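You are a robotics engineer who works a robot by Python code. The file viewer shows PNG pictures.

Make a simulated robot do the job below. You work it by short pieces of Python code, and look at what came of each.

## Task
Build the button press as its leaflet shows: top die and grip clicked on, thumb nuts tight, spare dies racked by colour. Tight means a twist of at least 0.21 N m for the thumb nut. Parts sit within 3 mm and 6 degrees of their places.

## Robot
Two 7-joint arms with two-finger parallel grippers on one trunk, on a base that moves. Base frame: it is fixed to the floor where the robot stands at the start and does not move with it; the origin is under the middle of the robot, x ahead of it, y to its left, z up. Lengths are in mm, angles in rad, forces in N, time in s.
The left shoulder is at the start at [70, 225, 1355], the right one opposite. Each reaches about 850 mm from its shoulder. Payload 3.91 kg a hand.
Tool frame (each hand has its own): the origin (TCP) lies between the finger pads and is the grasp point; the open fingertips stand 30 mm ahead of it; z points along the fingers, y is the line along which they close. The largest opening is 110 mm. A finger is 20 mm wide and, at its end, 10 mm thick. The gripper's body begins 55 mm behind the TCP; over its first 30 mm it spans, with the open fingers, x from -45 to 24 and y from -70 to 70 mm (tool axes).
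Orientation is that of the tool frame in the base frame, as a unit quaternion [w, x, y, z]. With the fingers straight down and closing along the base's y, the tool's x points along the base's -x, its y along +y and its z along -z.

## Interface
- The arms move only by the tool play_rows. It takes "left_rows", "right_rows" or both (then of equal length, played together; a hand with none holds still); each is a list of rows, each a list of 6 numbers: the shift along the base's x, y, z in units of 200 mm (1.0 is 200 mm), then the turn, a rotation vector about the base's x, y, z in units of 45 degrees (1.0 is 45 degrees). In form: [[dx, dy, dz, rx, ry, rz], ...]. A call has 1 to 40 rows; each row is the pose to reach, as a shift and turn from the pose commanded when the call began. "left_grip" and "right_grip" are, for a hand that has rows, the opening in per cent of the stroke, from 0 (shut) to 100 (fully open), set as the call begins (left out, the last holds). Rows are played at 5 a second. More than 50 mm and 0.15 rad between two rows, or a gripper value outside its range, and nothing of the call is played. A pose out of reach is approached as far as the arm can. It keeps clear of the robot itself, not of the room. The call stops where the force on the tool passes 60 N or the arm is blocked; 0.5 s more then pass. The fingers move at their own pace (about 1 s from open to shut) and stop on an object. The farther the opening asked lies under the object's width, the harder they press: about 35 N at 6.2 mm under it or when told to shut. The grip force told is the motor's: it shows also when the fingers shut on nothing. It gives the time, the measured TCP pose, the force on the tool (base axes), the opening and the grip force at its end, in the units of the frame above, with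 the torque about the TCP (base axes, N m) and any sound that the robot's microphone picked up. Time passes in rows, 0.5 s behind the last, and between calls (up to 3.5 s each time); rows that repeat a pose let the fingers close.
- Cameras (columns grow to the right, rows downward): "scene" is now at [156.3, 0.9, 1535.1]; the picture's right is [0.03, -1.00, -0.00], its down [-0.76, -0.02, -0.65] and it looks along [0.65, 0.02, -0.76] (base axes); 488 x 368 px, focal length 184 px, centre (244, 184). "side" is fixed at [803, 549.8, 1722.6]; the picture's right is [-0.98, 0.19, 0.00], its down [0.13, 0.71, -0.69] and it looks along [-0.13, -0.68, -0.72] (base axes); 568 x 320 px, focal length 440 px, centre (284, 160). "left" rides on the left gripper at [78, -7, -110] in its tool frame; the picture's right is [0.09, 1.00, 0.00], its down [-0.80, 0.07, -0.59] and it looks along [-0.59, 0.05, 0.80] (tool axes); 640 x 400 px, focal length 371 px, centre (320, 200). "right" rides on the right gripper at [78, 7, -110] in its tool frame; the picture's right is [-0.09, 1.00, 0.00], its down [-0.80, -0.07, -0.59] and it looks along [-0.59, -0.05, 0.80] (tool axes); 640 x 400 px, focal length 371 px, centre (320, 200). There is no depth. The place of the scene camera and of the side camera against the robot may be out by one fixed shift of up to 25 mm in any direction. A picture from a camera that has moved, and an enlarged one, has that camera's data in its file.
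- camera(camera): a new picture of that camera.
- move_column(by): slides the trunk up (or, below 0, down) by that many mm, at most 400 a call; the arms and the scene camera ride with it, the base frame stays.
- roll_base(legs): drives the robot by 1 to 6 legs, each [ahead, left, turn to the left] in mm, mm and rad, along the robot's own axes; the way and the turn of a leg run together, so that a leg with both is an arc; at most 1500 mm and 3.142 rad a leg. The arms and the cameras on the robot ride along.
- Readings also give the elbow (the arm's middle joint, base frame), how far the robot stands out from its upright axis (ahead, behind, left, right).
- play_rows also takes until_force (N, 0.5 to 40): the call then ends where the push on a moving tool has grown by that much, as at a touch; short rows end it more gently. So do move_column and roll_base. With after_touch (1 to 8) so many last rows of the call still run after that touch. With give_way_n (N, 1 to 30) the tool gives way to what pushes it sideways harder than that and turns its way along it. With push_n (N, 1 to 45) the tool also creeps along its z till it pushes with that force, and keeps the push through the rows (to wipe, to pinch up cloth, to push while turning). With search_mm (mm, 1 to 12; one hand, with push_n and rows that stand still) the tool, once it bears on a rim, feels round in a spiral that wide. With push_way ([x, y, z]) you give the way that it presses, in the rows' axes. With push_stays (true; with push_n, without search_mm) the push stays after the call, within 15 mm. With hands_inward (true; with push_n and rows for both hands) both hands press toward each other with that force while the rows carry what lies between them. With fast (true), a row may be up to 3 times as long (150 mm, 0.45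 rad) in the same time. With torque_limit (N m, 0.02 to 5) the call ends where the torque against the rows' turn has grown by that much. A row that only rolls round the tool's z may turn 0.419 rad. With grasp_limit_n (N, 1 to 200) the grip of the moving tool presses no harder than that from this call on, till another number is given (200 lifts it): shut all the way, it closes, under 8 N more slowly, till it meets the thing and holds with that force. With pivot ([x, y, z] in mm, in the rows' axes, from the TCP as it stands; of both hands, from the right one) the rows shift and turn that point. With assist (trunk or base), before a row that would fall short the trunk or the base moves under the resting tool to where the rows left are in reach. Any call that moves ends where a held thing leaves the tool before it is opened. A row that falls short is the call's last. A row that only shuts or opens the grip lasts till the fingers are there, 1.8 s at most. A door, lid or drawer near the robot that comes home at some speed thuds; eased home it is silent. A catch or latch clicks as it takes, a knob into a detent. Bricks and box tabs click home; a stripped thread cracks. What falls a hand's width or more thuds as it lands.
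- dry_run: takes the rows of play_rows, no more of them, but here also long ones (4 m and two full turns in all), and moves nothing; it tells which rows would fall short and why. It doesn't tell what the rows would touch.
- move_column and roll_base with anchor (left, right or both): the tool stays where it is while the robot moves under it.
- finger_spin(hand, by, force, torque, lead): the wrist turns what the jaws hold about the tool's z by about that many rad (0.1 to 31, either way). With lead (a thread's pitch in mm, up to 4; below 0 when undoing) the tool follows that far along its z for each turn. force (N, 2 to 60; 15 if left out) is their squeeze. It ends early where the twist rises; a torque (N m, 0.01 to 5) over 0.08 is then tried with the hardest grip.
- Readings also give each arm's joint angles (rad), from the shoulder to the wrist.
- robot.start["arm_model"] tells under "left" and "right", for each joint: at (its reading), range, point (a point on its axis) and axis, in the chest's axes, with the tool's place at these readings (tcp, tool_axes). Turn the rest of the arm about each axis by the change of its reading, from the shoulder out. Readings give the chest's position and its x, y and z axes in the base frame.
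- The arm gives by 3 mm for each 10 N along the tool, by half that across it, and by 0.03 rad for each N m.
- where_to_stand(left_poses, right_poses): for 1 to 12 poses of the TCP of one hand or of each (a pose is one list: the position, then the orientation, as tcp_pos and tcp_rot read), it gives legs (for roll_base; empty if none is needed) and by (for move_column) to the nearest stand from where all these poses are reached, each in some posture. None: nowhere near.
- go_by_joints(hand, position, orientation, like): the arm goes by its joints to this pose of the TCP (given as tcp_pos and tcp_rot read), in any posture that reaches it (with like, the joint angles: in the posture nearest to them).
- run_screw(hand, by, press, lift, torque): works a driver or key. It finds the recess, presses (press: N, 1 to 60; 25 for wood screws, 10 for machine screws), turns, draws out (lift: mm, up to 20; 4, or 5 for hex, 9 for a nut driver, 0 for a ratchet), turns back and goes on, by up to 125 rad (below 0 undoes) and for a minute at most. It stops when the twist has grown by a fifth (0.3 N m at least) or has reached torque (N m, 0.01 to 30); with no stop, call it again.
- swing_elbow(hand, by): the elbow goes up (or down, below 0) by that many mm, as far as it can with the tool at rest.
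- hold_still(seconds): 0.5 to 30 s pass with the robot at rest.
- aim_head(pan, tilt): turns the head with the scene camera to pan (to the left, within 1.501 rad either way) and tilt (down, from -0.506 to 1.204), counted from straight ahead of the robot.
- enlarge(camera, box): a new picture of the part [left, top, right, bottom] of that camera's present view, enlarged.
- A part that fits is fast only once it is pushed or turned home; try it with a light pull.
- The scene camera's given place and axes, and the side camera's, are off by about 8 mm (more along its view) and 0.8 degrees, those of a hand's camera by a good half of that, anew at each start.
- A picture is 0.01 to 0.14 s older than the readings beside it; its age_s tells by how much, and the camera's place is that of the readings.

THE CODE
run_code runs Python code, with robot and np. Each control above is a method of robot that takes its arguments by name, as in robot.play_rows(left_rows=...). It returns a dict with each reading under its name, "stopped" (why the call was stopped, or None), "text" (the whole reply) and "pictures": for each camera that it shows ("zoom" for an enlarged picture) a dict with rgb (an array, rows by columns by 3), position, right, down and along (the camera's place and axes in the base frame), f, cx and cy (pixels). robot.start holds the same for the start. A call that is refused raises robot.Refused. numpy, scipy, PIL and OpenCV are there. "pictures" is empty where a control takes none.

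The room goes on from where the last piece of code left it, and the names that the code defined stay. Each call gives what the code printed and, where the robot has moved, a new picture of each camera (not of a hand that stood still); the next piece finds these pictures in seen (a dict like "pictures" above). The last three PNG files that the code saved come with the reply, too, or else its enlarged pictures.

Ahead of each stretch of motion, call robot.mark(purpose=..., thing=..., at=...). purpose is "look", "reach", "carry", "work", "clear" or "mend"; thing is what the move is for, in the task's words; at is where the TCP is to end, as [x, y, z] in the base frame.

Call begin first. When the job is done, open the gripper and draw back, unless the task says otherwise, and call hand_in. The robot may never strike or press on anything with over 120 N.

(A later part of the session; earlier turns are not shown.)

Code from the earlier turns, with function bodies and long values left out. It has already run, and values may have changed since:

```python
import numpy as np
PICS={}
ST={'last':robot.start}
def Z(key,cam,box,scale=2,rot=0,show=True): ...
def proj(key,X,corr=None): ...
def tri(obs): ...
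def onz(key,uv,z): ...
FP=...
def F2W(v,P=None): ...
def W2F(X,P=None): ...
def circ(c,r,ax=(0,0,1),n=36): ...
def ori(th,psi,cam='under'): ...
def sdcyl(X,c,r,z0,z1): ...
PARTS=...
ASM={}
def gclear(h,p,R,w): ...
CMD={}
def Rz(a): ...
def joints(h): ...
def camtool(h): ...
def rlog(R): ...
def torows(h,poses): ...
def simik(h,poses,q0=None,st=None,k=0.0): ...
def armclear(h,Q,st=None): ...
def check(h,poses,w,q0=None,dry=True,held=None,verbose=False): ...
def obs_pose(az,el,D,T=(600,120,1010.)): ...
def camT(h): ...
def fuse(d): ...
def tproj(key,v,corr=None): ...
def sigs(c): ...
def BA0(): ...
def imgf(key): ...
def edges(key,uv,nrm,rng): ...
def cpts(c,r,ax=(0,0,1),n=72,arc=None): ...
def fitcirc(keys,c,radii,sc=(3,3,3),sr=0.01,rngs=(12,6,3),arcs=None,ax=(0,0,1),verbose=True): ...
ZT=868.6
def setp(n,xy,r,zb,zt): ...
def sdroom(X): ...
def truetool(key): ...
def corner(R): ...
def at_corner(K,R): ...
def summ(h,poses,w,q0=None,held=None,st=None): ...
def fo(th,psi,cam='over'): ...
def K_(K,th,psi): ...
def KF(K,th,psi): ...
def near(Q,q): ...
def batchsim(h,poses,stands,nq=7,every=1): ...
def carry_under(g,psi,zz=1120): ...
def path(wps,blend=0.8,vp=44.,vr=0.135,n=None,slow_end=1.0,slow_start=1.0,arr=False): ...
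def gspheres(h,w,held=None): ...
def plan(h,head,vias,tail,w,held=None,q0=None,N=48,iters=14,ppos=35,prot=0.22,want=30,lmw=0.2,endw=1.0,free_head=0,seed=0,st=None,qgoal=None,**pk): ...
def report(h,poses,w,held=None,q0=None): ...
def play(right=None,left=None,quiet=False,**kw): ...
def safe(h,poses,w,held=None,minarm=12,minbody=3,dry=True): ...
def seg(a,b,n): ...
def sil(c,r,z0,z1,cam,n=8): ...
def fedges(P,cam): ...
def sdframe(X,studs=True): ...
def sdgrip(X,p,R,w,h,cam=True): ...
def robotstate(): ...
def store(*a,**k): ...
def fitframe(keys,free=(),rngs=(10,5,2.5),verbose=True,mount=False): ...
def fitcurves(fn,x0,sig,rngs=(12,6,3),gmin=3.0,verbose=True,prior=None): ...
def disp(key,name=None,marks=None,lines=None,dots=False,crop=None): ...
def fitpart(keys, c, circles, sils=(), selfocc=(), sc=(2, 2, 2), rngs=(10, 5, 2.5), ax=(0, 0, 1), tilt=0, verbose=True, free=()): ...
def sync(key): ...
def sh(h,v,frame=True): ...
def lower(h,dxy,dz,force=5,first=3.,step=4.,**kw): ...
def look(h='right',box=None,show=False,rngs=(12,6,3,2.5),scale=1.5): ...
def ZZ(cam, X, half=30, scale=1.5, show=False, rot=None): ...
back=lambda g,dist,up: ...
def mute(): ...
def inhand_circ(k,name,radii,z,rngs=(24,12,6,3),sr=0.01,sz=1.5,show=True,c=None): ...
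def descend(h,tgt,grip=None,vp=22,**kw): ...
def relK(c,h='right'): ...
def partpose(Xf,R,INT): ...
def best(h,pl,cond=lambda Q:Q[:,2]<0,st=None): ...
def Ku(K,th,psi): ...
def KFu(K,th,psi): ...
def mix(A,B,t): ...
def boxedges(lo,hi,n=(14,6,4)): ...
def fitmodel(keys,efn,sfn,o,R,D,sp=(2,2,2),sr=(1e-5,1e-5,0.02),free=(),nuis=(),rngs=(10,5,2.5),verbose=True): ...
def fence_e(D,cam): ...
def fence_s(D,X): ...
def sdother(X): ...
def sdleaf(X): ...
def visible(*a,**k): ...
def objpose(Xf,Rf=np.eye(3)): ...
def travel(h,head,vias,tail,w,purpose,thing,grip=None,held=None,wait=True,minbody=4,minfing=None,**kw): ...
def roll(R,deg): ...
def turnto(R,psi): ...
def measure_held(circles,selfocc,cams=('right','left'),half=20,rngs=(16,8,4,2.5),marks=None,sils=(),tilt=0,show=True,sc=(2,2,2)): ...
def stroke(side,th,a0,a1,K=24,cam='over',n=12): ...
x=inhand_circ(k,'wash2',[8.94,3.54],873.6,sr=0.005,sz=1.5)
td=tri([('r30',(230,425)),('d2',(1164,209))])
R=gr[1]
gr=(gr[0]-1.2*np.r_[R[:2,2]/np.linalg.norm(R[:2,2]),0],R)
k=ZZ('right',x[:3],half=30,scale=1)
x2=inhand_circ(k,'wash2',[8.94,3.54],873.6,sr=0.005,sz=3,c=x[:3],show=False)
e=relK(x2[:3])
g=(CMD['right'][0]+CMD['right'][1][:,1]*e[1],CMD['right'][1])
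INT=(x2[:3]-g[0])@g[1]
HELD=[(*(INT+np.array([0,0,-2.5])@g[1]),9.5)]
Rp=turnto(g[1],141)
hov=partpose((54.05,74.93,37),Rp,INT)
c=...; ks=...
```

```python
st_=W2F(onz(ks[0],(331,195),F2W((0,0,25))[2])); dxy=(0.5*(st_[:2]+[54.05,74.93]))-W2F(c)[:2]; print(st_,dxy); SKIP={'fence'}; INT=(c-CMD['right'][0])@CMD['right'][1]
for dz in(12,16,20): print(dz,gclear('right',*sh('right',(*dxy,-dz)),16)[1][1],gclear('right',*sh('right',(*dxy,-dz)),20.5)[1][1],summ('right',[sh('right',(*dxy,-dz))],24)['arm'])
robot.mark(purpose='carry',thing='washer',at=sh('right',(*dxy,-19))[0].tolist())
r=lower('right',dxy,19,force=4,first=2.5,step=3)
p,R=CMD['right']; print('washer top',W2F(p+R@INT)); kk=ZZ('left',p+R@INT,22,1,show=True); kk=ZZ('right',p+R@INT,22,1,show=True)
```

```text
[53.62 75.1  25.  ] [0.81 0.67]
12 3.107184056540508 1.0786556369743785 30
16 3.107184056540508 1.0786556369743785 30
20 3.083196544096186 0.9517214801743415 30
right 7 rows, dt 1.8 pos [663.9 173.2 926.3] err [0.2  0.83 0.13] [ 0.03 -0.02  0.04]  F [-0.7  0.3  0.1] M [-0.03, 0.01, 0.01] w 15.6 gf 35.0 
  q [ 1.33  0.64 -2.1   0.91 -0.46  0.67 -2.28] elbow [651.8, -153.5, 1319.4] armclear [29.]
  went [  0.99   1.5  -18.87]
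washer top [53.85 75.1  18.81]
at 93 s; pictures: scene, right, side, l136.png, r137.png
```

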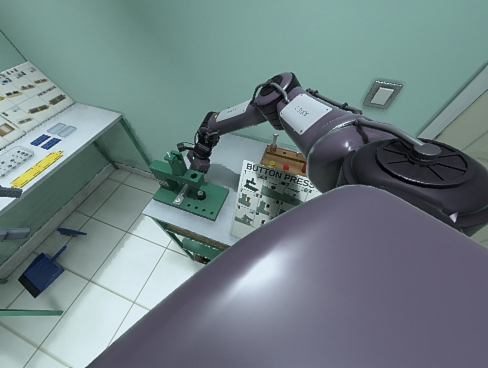

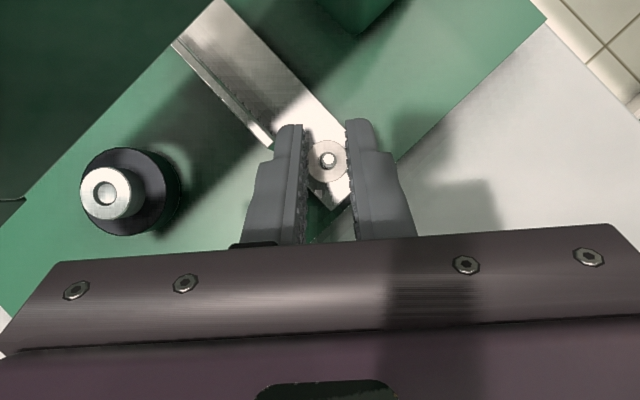

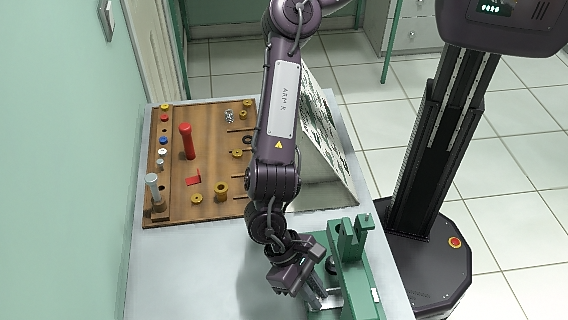

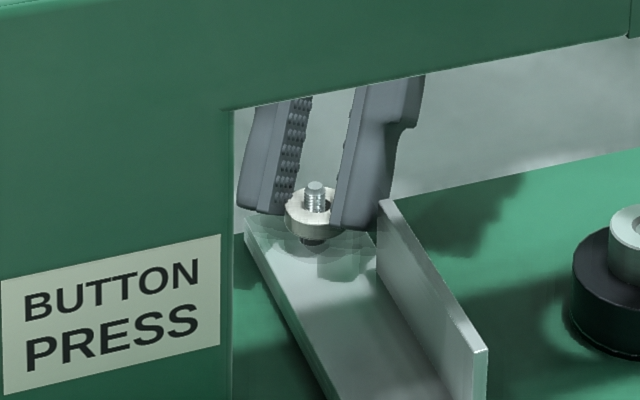

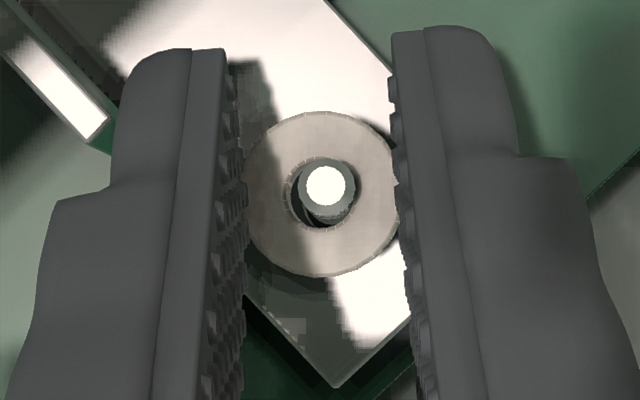

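```python
ST['held']=[]; g=CMD['right']; SKIP={'fence'}
hov=K_((*PARTS['nut1'][:2],ZT+34),40,60)
r=travel('right',[g,back(g,6,20),back(g,30,50)],[K_((790,20,1020),40,105)],[(hov[0]+[-6,6,45],hov[1]),hov],21,'reach','thumb nut',grip=18.8,iters=14,minfing=0.5)
ASM['washB']=(54.05,74.93,9,7,12.2)
k=ZZ('right',np.r_[PARTS['nut1'][:2],883.4],half=30,scale=1.5); sync(k); x=inhand_circ(k,'nut1',[13.5,2.9],883.4,sr=0.5,sz=0.5)
kk=ZZ('left',F2W((54,75,12)),22,1,show=True)
```

```text
cost 14.9 {'n': 15, 'err': 0.0, 'arm': 32, 'at': 0, 'lm': 0.45, 'j': 3, 'lat': 1, 'dq': 0.11, 'qend': array([ 1.03,  1.55, -2.  ,  1.46,  0.09,  0.04, -1.5 ]), 'el': array([ 675., -413., 1366.])}
body[leaf,frame,parts,room] [79. 12. 31. 75.] fing [105.   1.  17.  28.]
right 16 rows, dt 4.7 pos [ 872.6 -139.6  931.9] err [-1.19  1.99 -0.11] [ 0.15 -0.05  0.08]  F [ 0.1 -0.4 -0.3] M [0.01, 0.01, -0.02] w 20.8 gf 0.2 
  q [ 0.97  1.56 -1.93  1.49  0.09  0.02 -1.5 ] elbow [673.7, -415.5, 1369.6] armclear [74.]
  posture off plan by 0.07
sync right [-1.18  1.34  0.15] [ 0.03 -0.02 -0.01]
  fit: pts 144 strong 139 inl 92 rms px 0.47
nut1 [ 878.29 -130.73  883.37   13.      3.39] moved by [-1.31  0.79]
at 98 s; pictures: scene, right, side, r138.png, l139.png
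```

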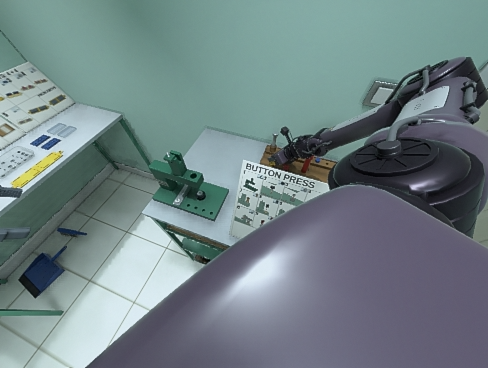

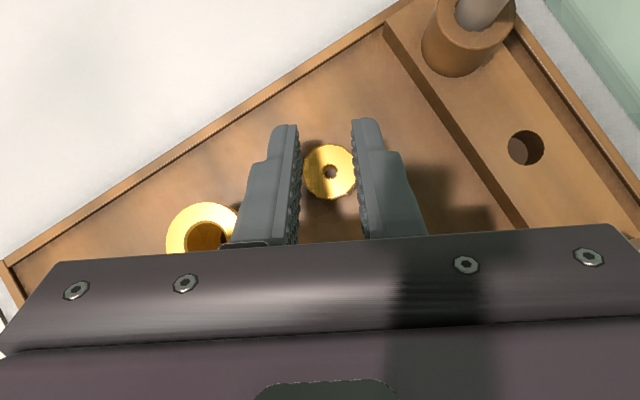

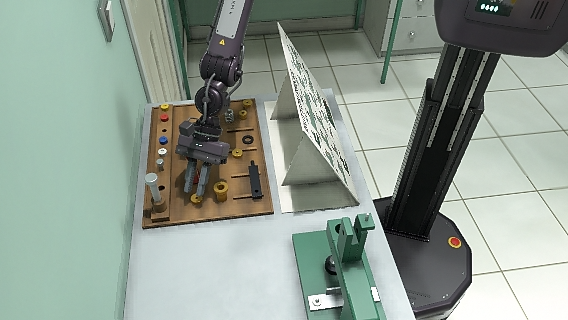

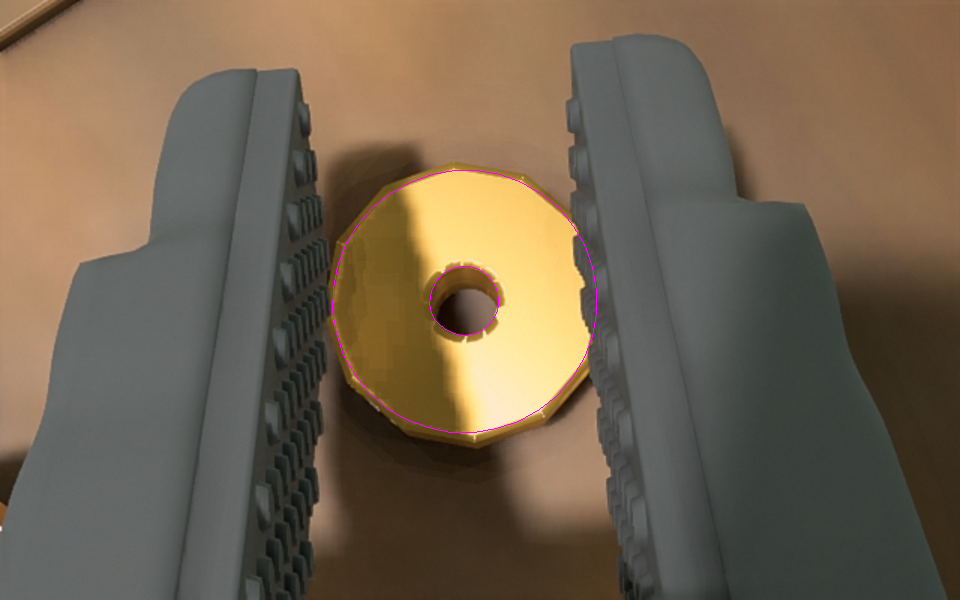

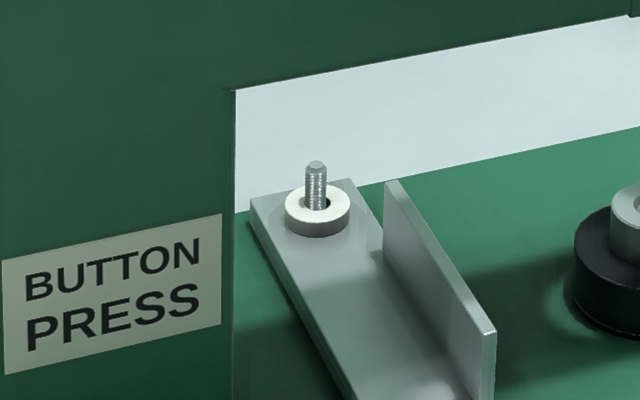

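```python
ND=dict(R=14.0,h=10.0,hr=3.35)
def nut_e(D,cam):
    t=np.radians(15+30*np.arange(13)); V=np.c_[D['R']*np.cos(t),D['R']*np.sin(t),0*t]; E=[]
    for i in range(12): E+=[seg(V[i],V[i+1],5),seg(V[i]-[0,0,D['h']],V[i+1]-[0,0,D['h']],4)]
    return E+[cpts((0,0,0),D['hr'],n=24)]
def nut_s(D,X): return sdcyl(X,(0,0),D['R']*0.966,-D['h'],0)
def fitnut(keys,c,phases=range(0,30,5),sp=(1.5,1.5,1),free=(),tilt=1e-5,rngs=(6,3,2)):
    best=None
    for ph in phases:
        D=dict(ND); o,R=fitmodel(keys,nut_e,nut_s,c,Rz(np.radians(ph)),D,sp=sp,sr=(tilt,tilt,0.1),free=free,rngs=rngs,verbose=False); sc=0
        for k in keys:
            E=nut_e(D,None); a=o+np.concatenate([e[0] for e in E])@R.T; b=o+np.concatenate([e[1] for e in E])@R.T
            V=PICS[k]['vis']; m=(np.linalg.norm(a[:,None]-V[None],axis=2).min(1)<1e-3) if len(V) else np.zeros(len(a),bool)
            if m.sum()<2: continue
            u=proj(k,a[m]); t=proj(k,b[m])-u; t/=np.linalg.norm(t,axis=1,keepdims=True); off,g_=edges(k,u,np.c_[t[:,1],-t[:,0]],2.5); sc+=(np.exp(-(off/0.8)**2)*np.minimum(g_,12)).sum()
        if best is None or sc>best[0]: best=(sc,o,R,D,{k:PICS[k]['vis'] for k in keys})
    for k in keys: PICS[k]['vis']=best[4][k]
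    return best[1],np.degrees(np.arctan2(best[2][1,0],best[2][0,0]))%30,best[3],best[2]
SKIP={'nut1'}; o,ph,D,_=fitnut([k,'d1','l7'],x[:3],free=('R','h')); print(o,ph,D); ND.update(D)
o,ph,D,_=fitnut([k],o,sp=(1.5,1.5,0.3)); print(o,ph); disp(k,dots=True,crop=(280,130,650,480))
psi=ph+30*round((50-ph)/30); print(psi)
R=ori(40,psi,'over'); gr=at_corner(o+[0,0,-11]-0.5*np.r_[np.cos(np.radians(psi)),np.sin(np.radians(psi)),0],R); print(gclear('right',*gr,36))
```

```text
[ 878.23 -130.83  884.01] 15.25213777051656 {'R': np.float64(13.929462624358424), 'h': np.float64(10.108374479911255), 'hr': 3.35}
[ 878.21 -130.81  884.01] 15.37500707395192
45.37500707395192
(array([105.62, 193.57,  17.58,  49.32]), array([150.72, 212.96,  -2.17,   4.41]))
at 98 s; pictures: r138.png
```

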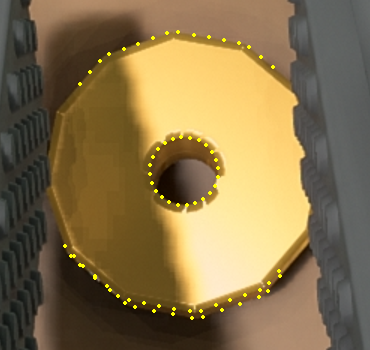

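```python
psi+=30; R=ori(40,psi,'over'); gr=at_corner(o+[0,0,-11]-0.5*np.r_[np.cos(np.radians(psi)),np.sin(np.radians(psi)),0],R); print(gclear('right',*gr,35))
pr=path([CMD['right'],(gr[0]+[0,0,17],R),gr],vp=10,vr=0.09,slow_end=1.5); print(len(pr)); s=safe('right',pr,35,dry=False); b,f=report('right',pr,35); assert f.min()>2.5
robot.mark(purpose='reach',thing='thumb nut',at=gr[0].tolist())
r=play(right=pr,right_grip=32)
k=ZZ('right',o,half=25,scale=1); sync(k); o2,ph,D,_=fitnut([k],o,phases=[ph],sp=(2,2,1.5),rngs=(16,8,4,2)); e=relK(o2); print(o2,ph,e); disp(k,dots=True)
```

```text
(array([142.7 , 222.42,  20.32,  49.32]), array([165.09, 216.69,   9.07,   4.41]))
7
body[leaf,frame,parts,room] [134. 221.  20.  49.] fing [165. 217.   8.   4.]
body[leaf,frame,parts,room] [134. 221.  20.  49.] fing [165. 217.   8.   4.]
right 7 rows, dt 2.4 pos [ 876.9 -142.3  901.9] err [ 1.75  0.24 -0.52] [ 0.12 -0.07 -0.19]  F [ 0.6 -0.6 -0.1] M [0.0, -0.03, 0.01] w 34.8 gf 0.0 
  q [ 0.94  1.43 -2.03  1.25  0.23  0.3  -1.61] elbow [679.7, -390.0, 1346.5] armclear [27.]
sync right [ 0.42 -0.84 -0.32] [ 0.04 -0.03 -0.2 ]
[ 879.1  -130.71  877.38] 15.268522793383706 [ 1.43 -0.01  4.73]
at 100 s; pictures: scene, right, side, r140.png
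```

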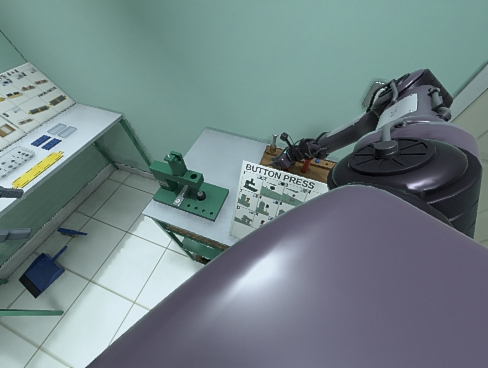

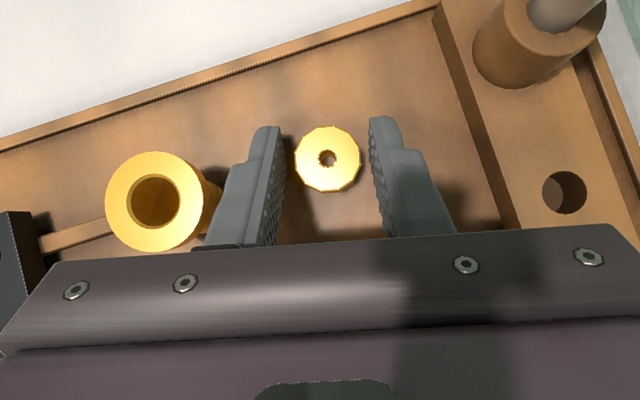

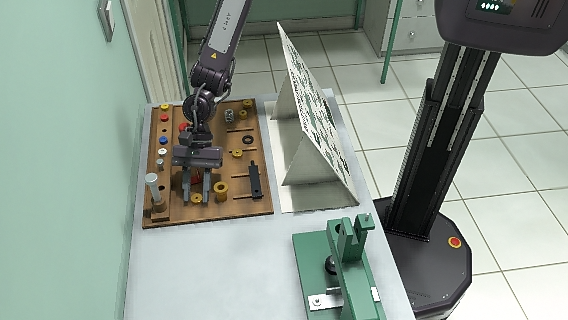

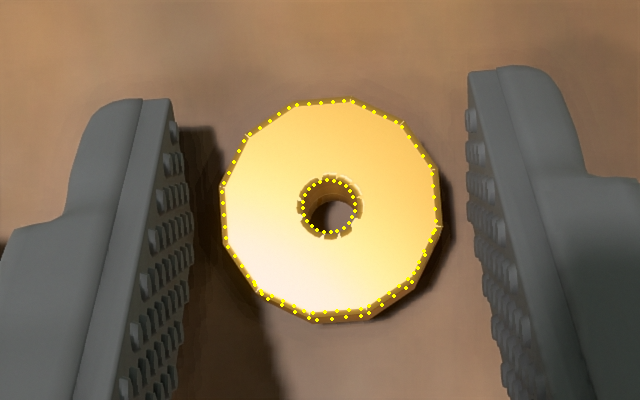

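```python
x=fitcirc(k,np.r_[o2[:2],884.],[3.35],sc=(2,2,0.01),rngs=(12,6,3)); print(x,relK(x[:3]))
g=CMD['right']; INT=(x[:3]-g[0])@g[1]; INAX=np.array([0,0,1.])@g[1]; HELD=[(*(INT+np.array([0,0,-6])@g[1]),14)]; PARTS.pop('nut1'); SKIP=set()
Rp=turnto(g[1],44); hov=partpose((-54.05,74.93,45.5),Rp,INT); ST['held']=HELD; print(gclear('right',*hov,27))
r=travel('right',[g,(g[0]+[0,0,28],g[1]),(g[0]+[-3,6,70],g[1])],[K_((780,-10,1050),42,70),K_((650,30,1100),45,60),KF((-90,-10,160),42,50)],[partpose((-78,52,70),Rp,INT),hov],27,'carry','thumb nut',grip=0,held=HELD,iters=20,minbody=6)
k=look(); kl=look('left'); p,R=CMD['right']; c0=p+R@INT; print('from grasp',W2F(c0))
ks=[ZZ('right',c0,20,1.3),ZZ('left',c0-[0,0,12],22,1.5)]
x=fitcirc(ks[0],c0,[3.35],sc=(2,2,0.01),rngs=(12,6,3)); print(W2F(x[:3]))
for kk in ks: disp(kk,lines=[circ(x[:3],3.35),circ(x[:3]-[0,0,15],6)],marks=[F2W((-54.05,74.93,25))])
```

```text
fit: pts 72 strong 72 inl 61 rms px 0.3
[ 879.14 -131.96  884.      3.35] [ 0.23  0.35 11.35]
(array([146.83,  13.87, 288.1 ,  98.94]), array([182.24,   6.85, 311.9 ,  54.12]))
cost 10.1 {'n': 20, 'err': 0.0, 'arm': 37, 'at': 0, 'lm': 0.14, 'j': 5, 'lat': 15, 'dq': 0.18, 'qend': array([ 1.29,  0.47, -1.93,  1.52, -0.92, -0.91, -0.24]), 'el': array([ 618., -111., 1303.])}
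body[leaf,frame,parts,room] [34. 14. 20. 49.] fing [69.  7. 14.  4.] held [99.  0. 29. -5.]
right 21 rows, dt 5.7 pos [541.5 172.5 947.7] err [ 1.64 -0.67  0.77] [-0.34  0.11  0.49]  F [-0.6 -0.2 -0.3] M [-0.01, 0.0, 0.0] w 26.9 gf 35.0 
  q [ 1.34  0.45 -1.99  1.54 -0.92 -0.89 -0.18] elbow [620.5, -106.2, 1314.7] armclear [60.]
  posture off plan by 0.06
  fit: pts 14 strong 14 inl 14 rms px 0.19
   ('right', 28) [-0.35  0.31 -0.05] [-0.01 -0.02  0.  ]
sync right [ 0.95 -1.4   0.81] [-0.25  0.19  0.38]
  fit: pts 250 strong 246 inl 234 rms px 0.43
   ('left', 28) [-0.29  0.45  0.84] [-0.1  -0.05 -0.03]
sync left [-1.31  0.74  0.28] [-0.03 -0.02  0.06]
from grasp [-53.02  73.47  46.31]
  fit: pts 72 strong 72 inl 65 rms px 0.24
[-52.71  74.18  46.31]
at 106 s; pictures: scene, right, side, r143.png, l144.png
```

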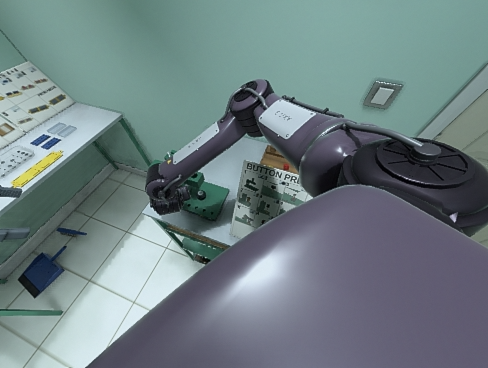

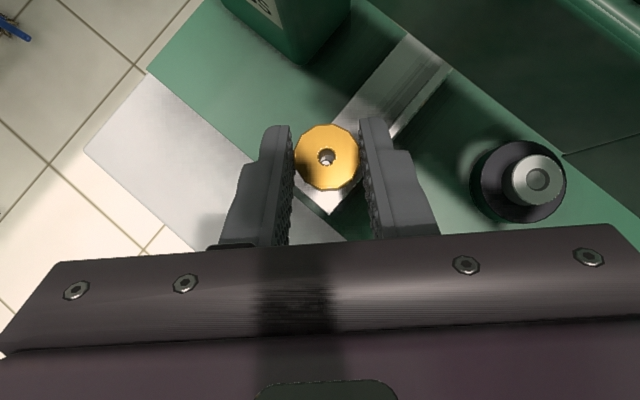

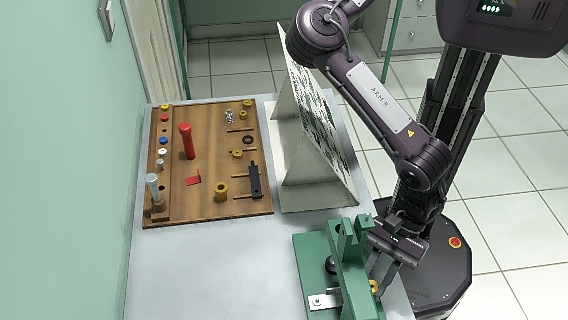

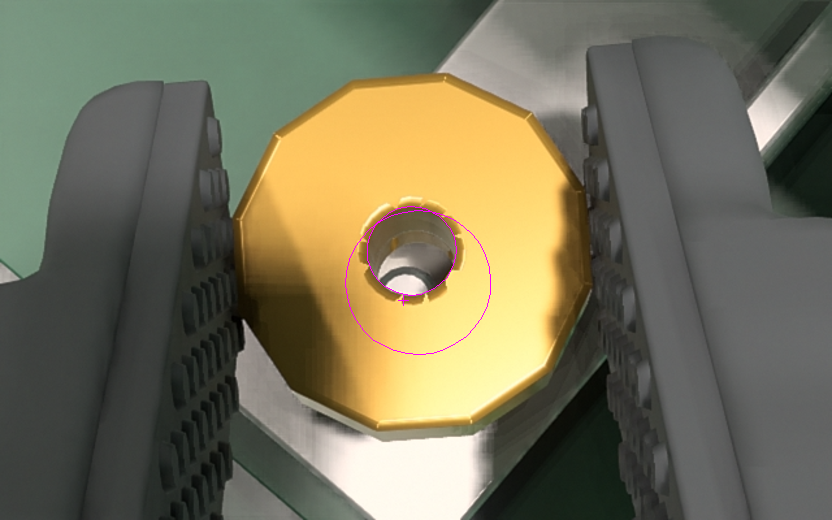

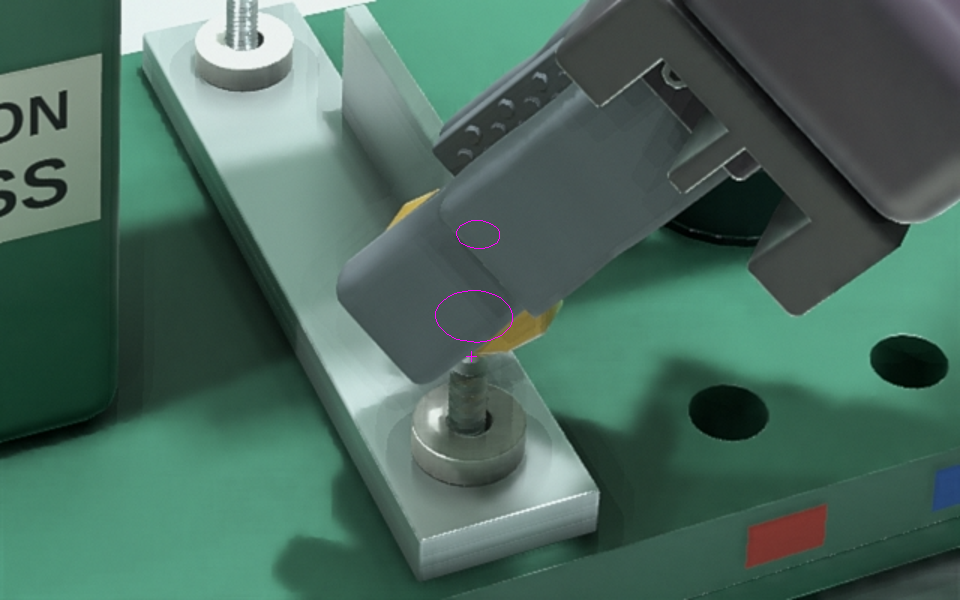

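```python
INT=(x[:3]-CMD['right'][0])@CMD['right'][1]; SF=np.array([-54.05,74.93])
poses=[partpose((*SF,z),Rp,INT) for z in(44.5,42.5,41,39.5,38,36.5,35,33.5,32,30.5,29,27.5)]
robot.mark(purpose='carry',thing='thumb nut',at=poses[5][0].tolist())
r=play(right=poses,until_force=3)
def nutstate(show=True,S=None,left=True):
    k=look(box=[0,0,640,260]); p,R=CMD['right']; c0=p+R@INT; kr=ZZ('right',c0,20,1); x=fitcirc(kr,c0,[3.35],sc=(2,2,0.01),rngs=(12,6,3),verbose=False); print('nut by hand',W2F(c0),'seen',W2F(x[:3]))
    if show:
        disp(kr,marks=[F2W((*(SF if S is None else S),25))])
        if left: kk=ZZ('left',c0-[0,0,10],22,1,show=True)
    return kr
kr=nutstate()
```

```text
right 12 rows, dt 2.0 pos [537.4 173.4 938.2] err [-2.12  0.93  9.28] [-0.22 -0.18  0.11] reset F [-0.1 -0.4  0.8] M [0.0, -0.02, -0.01] w 26.9 gf 35.0 
  q [ 1.32  0.42 -2.    1.5  -0.91 -0.9  -0.18] elbow [613.5, -103.6, 1305.7] armclear [61.]
  >> stopped in row 7 (right hand): the force on the tool changed by as much as was asked; the commanded pose now lies on the row's line, as far along as the tool got ["stopped in row 7 (right hand): the force on the tool changed by as much as was asked; the commanded pose now lies on the row's line, as far along as the tool got"]
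  fit: pts 16 strong 16 inl 12 rms px 0.28
   ('right', 29) [ 1.48 -0.3   0.7 ] [0.   0.08 0.03]
sync right [ 1.59 -2.1  -0.23] [-0.06 -0.03 -0.1 ]
nut by hand [-54.48  73.67  36.54] seen [-54.28  73.93  36.54]
at 108 s; pictures: scene, right, side, r146.png, l147.png
```

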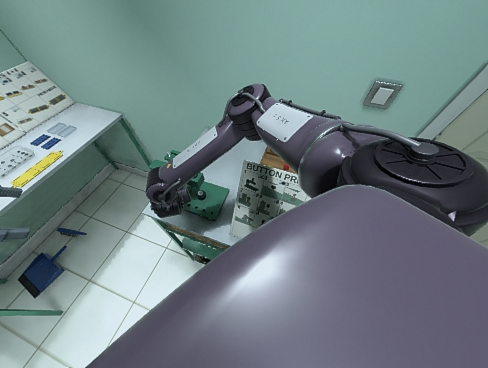

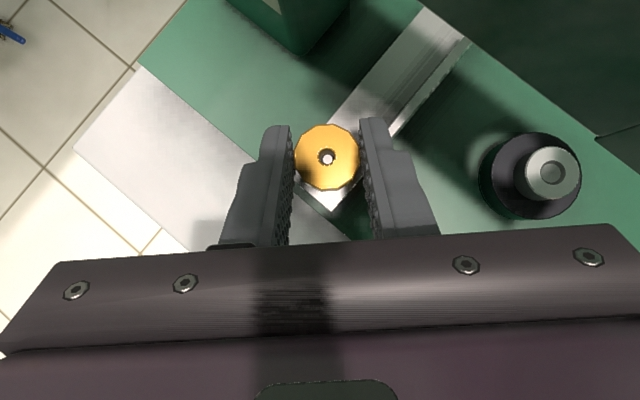

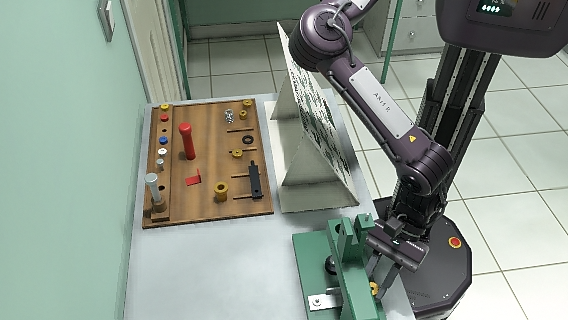

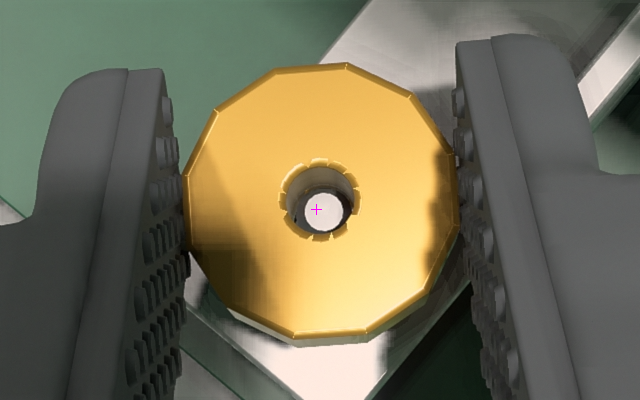

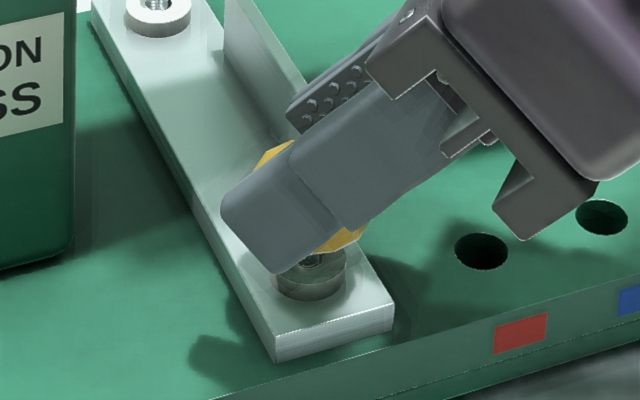

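```python
def swing(g,piv,deg,dz=0.,vr=0.135,n=None):
    n=n or int(np.ceil(np.radians(abs(deg))/vr))+1; u=np.cumsum(np.minimum(1,np.minimum((np.arange(n)+1)/2,(n-np.arange(n))/2))); u/=u[-1]
    return [(piv+Rz(np.radians(deg*t))@(g[0]-piv)+[0,0,dz*t],Rz(np.radians(deg*t))@g[1]) for t in u]
g=CMD['right']; piv=g[0]+g[1]@INT; SKIP={'fence','washF'}
ps=swing(g,piv,-95,vr=0.1); Q=check('right',ps,27,dry=False); ac,el=armclear('right',Q); _,e=simik('right',ps)
for p_,q_,a_,e_ in zip(ps,Q,ac,e): print(round(np.degrees(np.arctan2(p_[1][1,2],p_[1][0,2])-FP['yaw'])),q_,round(a_),round(e_,1),gclear('right',*p_,33)[0].round())
print(robot.dry_run(right_rows=torows('right',ps))['text'])
```

```text
right 18 rows; ikerr 78.9 arm 57 @ 11 body[leaf,frame,parts,room] [147.   6. 288.  90.] fing [182.   2. 310.  45.] qend [ 1.3  -0.29 -2.56  0.38 -1.46  0.46  1.16] elbow [ 427.  -13. 1293.]
41 [ 1.29  0.41 -1.96  1.47 -0.96 -0.9  -0.13] 61 0.0 [147.  18. 288.  90.]
35 [ 1.25  0.37 -1.89  1.4  -1.08 -0.92 -0.03] 65 0.0 [154.  22. 295.  90.]
30 [ 1.21  0.32 -1.82  1.32 -1.19 -0.94  0.08] 71 0.0 [161.  25. 302.  90.]
24 [ 1.18  0.27 -1.77  1.23 -1.28 -0.95  0.17] 79 0.0 [168.  27. 308.  90.]
18 [ 1.16  0.21 -1.72  1.14 -1.36 -0.95  0.26] 88 0.0 [168.  29. 312.  90.]
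13 [ 1.14  0.16 -1.68  1.03 -1.43 -0.95  0.33] 89 0.0 [163.  32. 316.  90.]
7 [ 1.17  0.08 -1.73  0.92 -1.46 -0.86  0.43] 96 0.0 [159.  34. 321.  90.]
2 [ 1.23 -0.01 -1.89  0.82 -1.46 -0.66  0.54] 90 0.0 [155.  36. 327.  90.]
-4 [ 1.26 -0.1  -2.    0.7  -1.46 -0.5   0.61] 78 0.0 [153.  36. 332.  90.]
-10 [ 1.25 -0.2  -2.12  0.54 -1.46 -0.34  0.65] 68 0.0 [152.  37. 338.  90.]
-15 [ 1.19 -0.34 -2.25  0.24 -1.46 -0.17  0.6 ] 61 0.0 [152.  37. 343.  90.]
-21 [ 1.17 -0.4  -2.56  0.2  -1.45  0.17  0.71] 57 11.3 [153.  37. 349.  90.]
-26 [ 1.17 -0.4  -2.56  0.17 -1.46  0.21  0.76] 58 25.0 [154.  33. 355.  90.]
-32 [ 1.23 -0.35 -2.56  0.29 -1.46  0.27  0.89] 62 38.6 [154.  27. 361.  90.]
-37 [ 1.26 -0.33 -2.56  0.33 -1.46  0.32  0.97] 65 51.2 [153.  21. 366.  90.]
-43 [ 1.27 -0.32 -2.56  0.35 -1.46  0.38  1.05] 69 63.0 [152.  15. 372.  90.]
-49 [ 1.29 -0.3  -2.56  0.37 -1.46  0.43  1.13] 74 73.8 [152.   9. 377.  90.]
-51 [ 1.3  -0.29 -2.56  0.38 -1.46  0.46  1.16] 71 78.9 [152.   6. 379.  90.]
every row is in reach
at 108 s; pictures: scene, side
```

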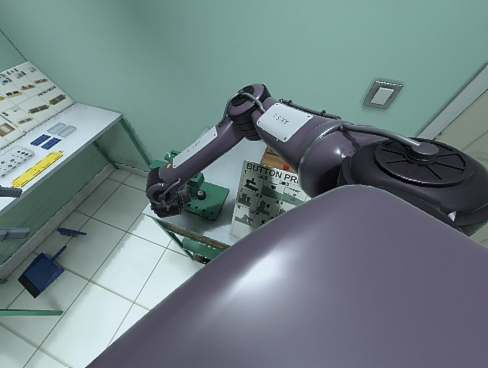

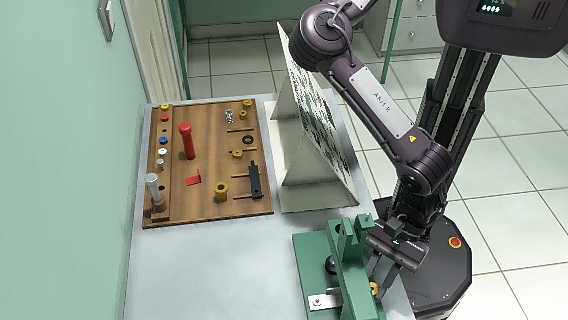

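```python
ps=swing(g,piv,-48,dz=-0.7,vr=0.1); robot.mark(purpose='work',thing='thumb nut',at=ps[-1][0].tolist())
r=play(right=ps+[ps[-1]]*2); kr=nutstate()
```

```text
right 12 rows, dt 2.8 pos [536.7 183.9 934.1] err [ 0.82  2.83 -3.17] [-0.01 -0.3  -0.48] loaded F [-1.2 -2.1 -5.5] M [0.01, 0.08, -0.08] w 26.9 gf 34.9 
  q [ 1.24 -0.12 -1.98  0.67 -1.47 -0.53  0.62] elbow [473.2, -24.3, 1281.3] armclear [74.]
  >> None ['left_mean force: [-0.11, -0.1, 0.16]', 'right_mean force: [0.96, -0.66, -6.11]']
  fit: pts 83 strong 83 inl 81 rms px 0.32
   ('right', 30) [ 0.29 -0.07  0.02] [-0.   -0.   -0.03]
sync right [ 0.23  1.49 -2.5 ] [ 0.04 -0.25 -0.34]
nut by hand [-54.21  75.1   33.4 ] seen [-53.63  75.05  33.4 ]
at 111 s; pictures: scene, right, side, r149.png, l150.png
```

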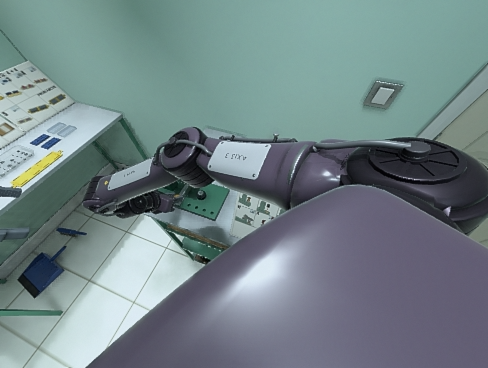

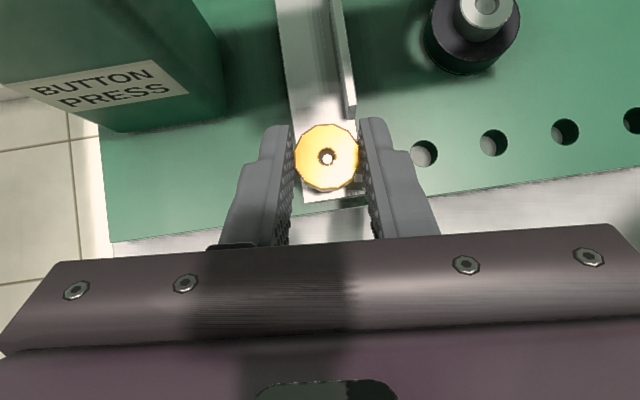

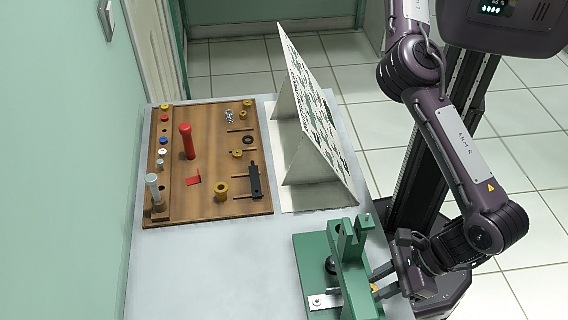

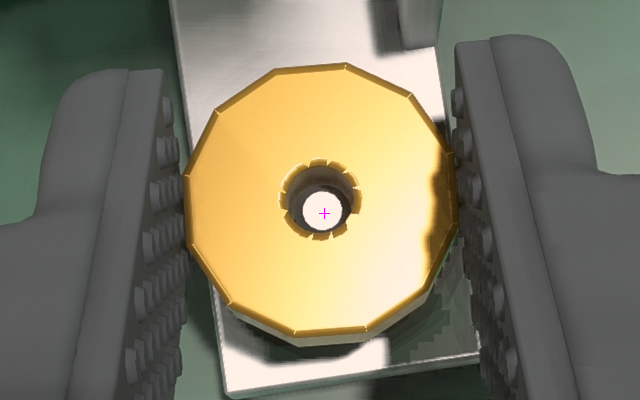

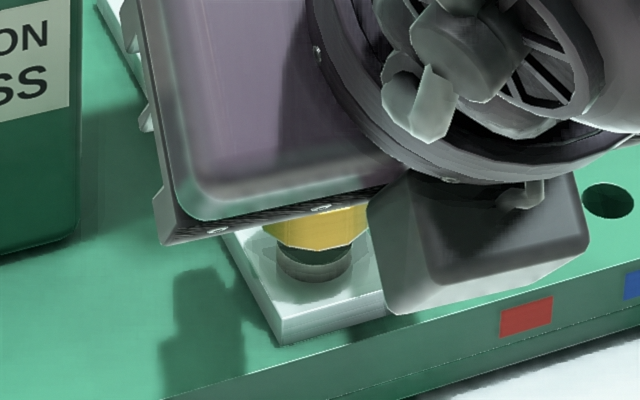

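```python
SF=np.array([-54.0,74.95]); g=CMD['right']; piv=F2W((*SF,33.4))
ps=swing(g,piv,48,dz=-0.5); robot.mark(purpose='work',thing='thumb nut',at=ps[-1][0].tolist())
r=play(right=[g]+ps,right_grip=30.5)
ASM['nutF']=(*SF,14,22,33.5); ST['held']=[]; SKIP={'nutF'}
k=look(box=[0,0,640,260],show=True); kl=look('left')
ks=[ZZ('right',piv,20,1),ZZ('left',piv-[0,0,8],22,1.5),ZZ('side',piv,22,1)]
ND['R']=13.9
o,ph,D,Rn=fitnut(ks,piv,sp=(0.5,0.5,1.5),tilt=0.01); print(W2F(o),(ph-np.degrees(FP['yaw']))%30,np.degrees(Rn[:2,2]))
disp(ks[1],dots=True); disp(ks[0],dots=True)
```

```text
right 9 rows, dt 3.5 pos [538.9 173.6 938. ] err [-0.25  1.09  3.73] [-0.07  0.01  0.04]  F [ 0.2 -0.4  1.1] M [-0.02, -0.02, 0.01] w 34.0 gf 0.0 
  q [ 1.46  0.3  -2.23  1.5  -0.9  -0.77  0.04] elbow [593.1, -70.9, 1343.3] armclear [90.]
  fit: pts 25 strong 25 inl 23 rms px 0.38
   ('right', 31) [0.97 0.05 0.58] [-0.02  0.06  0.02]
sync right [ 0.22 -0.71  2.46] [-0.03  0.01 -0.  ]
  fit: pts 230 strong 227 inl 215 rms px 0.46
   ('left', 31) [-0.38  0.48  0.58] [-0.09 -0.09 -0.02]
sync left [-0.2  -0.49  0.45] [-0.01 -0.04  0.02]
[-53.88  75.15  31.98] 25.608059484986814 [ 0.02 -0.23]
at 114 s; pictures: scene, right, side, r151.png, l154.png, r153.png
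```

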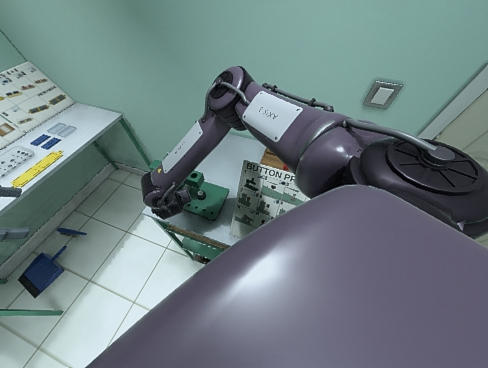

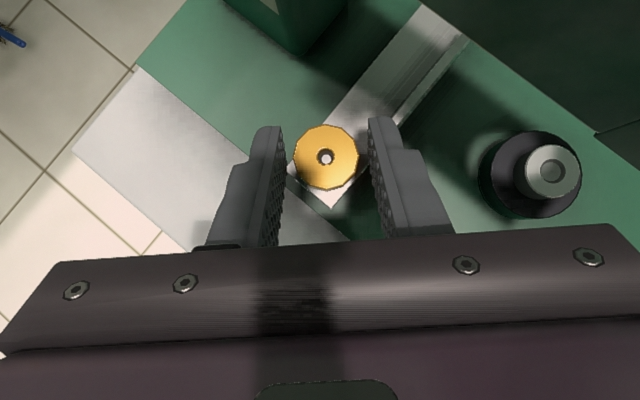

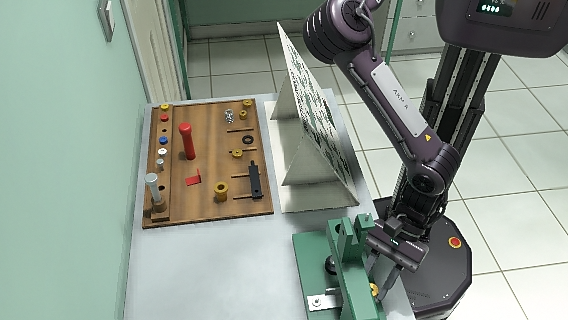

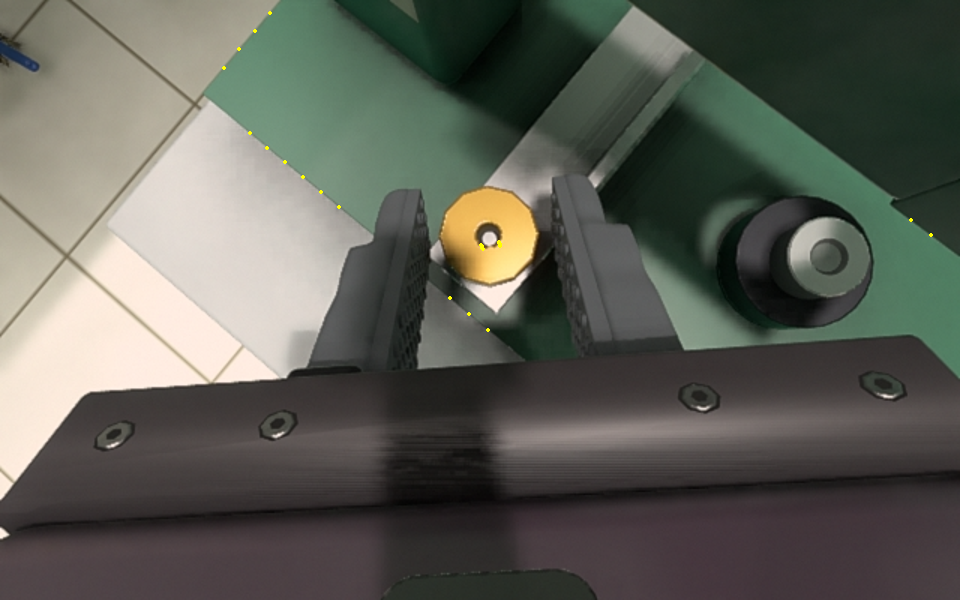

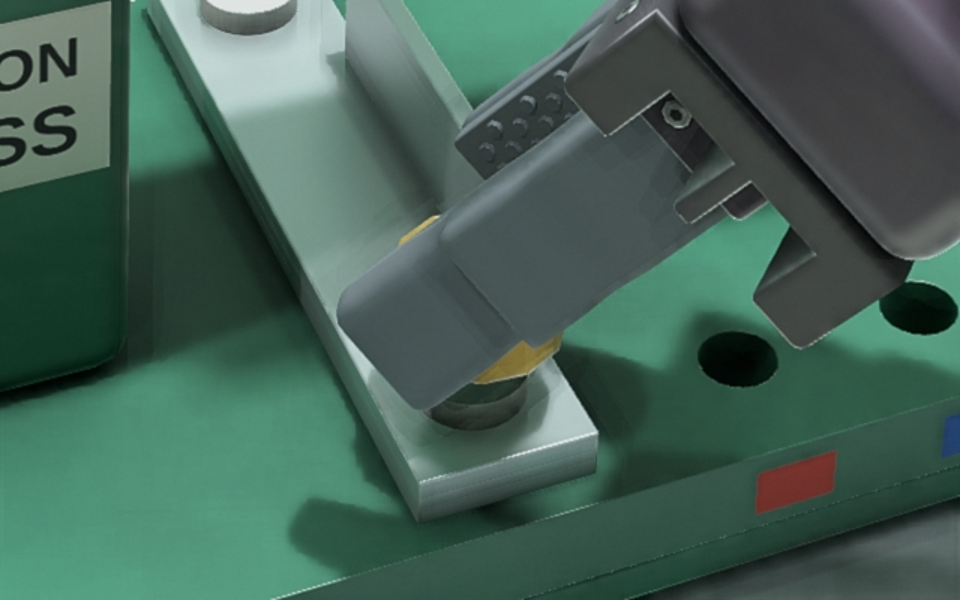

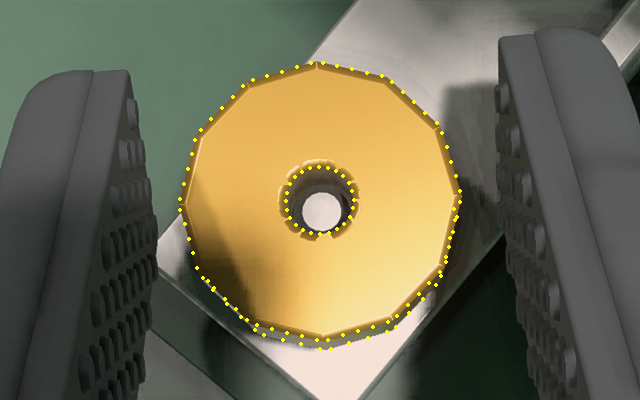

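```python
x=fitcirc(ks[0],F2W((*SF,32.5)),[3.35],sc=(2,2,0.01),rngs=(12,6,3)); e=relK(x[:3]); print(W2F(x[:3]),e)
g=(CMD['right'][0]+CMD['right'][1][:,1]*e[1],CMD['right'][1]); INT=(x[:3]-g[0])@g[1]; piv=x[:3]
ps=swing(g,piv,-48,dz=-0.2); robot.mark(purpose='work',thing='thumb nut',at=ps[-1][0].tolist())
r=play(right=[g,g]+ps+[ps[-1]]*2,right_grip=0); kr=nutstate()
```

```text
fit: pts 72 strong 72 inl 34 rms px 0.55
[-53.61  75.29  32.5 ] [ 1.93 -0.37  8.13]
right 12 rows, dt 2.8 pos [535.1 184.4 937.6] err [-0.63  1.61  0.69] [-0.09 -0.45 -0.03]  F [ 1.1 -2.1  1.8] M [-0.16, -0.06, -0.05] w 26.9 gf 35.0 
  q [ 1.24 -0.12 -1.97  0.65 -1.48 -0.55  0.6 ] elbow [467.4, -25.3, 1283.8] armclear [73.]
  >> None ['left_mean force: [0.19, -0.26, 0.0]', 'right_mean force: [1.71, -2.88, 3.39]']
  fit: pts 99 strong 99 inl 92 rms px 0.38
   ('right', 32) [ 0.99 -0.01  0.49] [-0.    0.03 -0.01]
sync right [-0.15 -0.33  0.27] [-0.13 -0.32 -0.07]
nut by hand [-53.67  75.04  32.74] seen [-53.73  74.97  32.74]
at 117 s; pictures: scene, right, side, r157.png, l158.png
```

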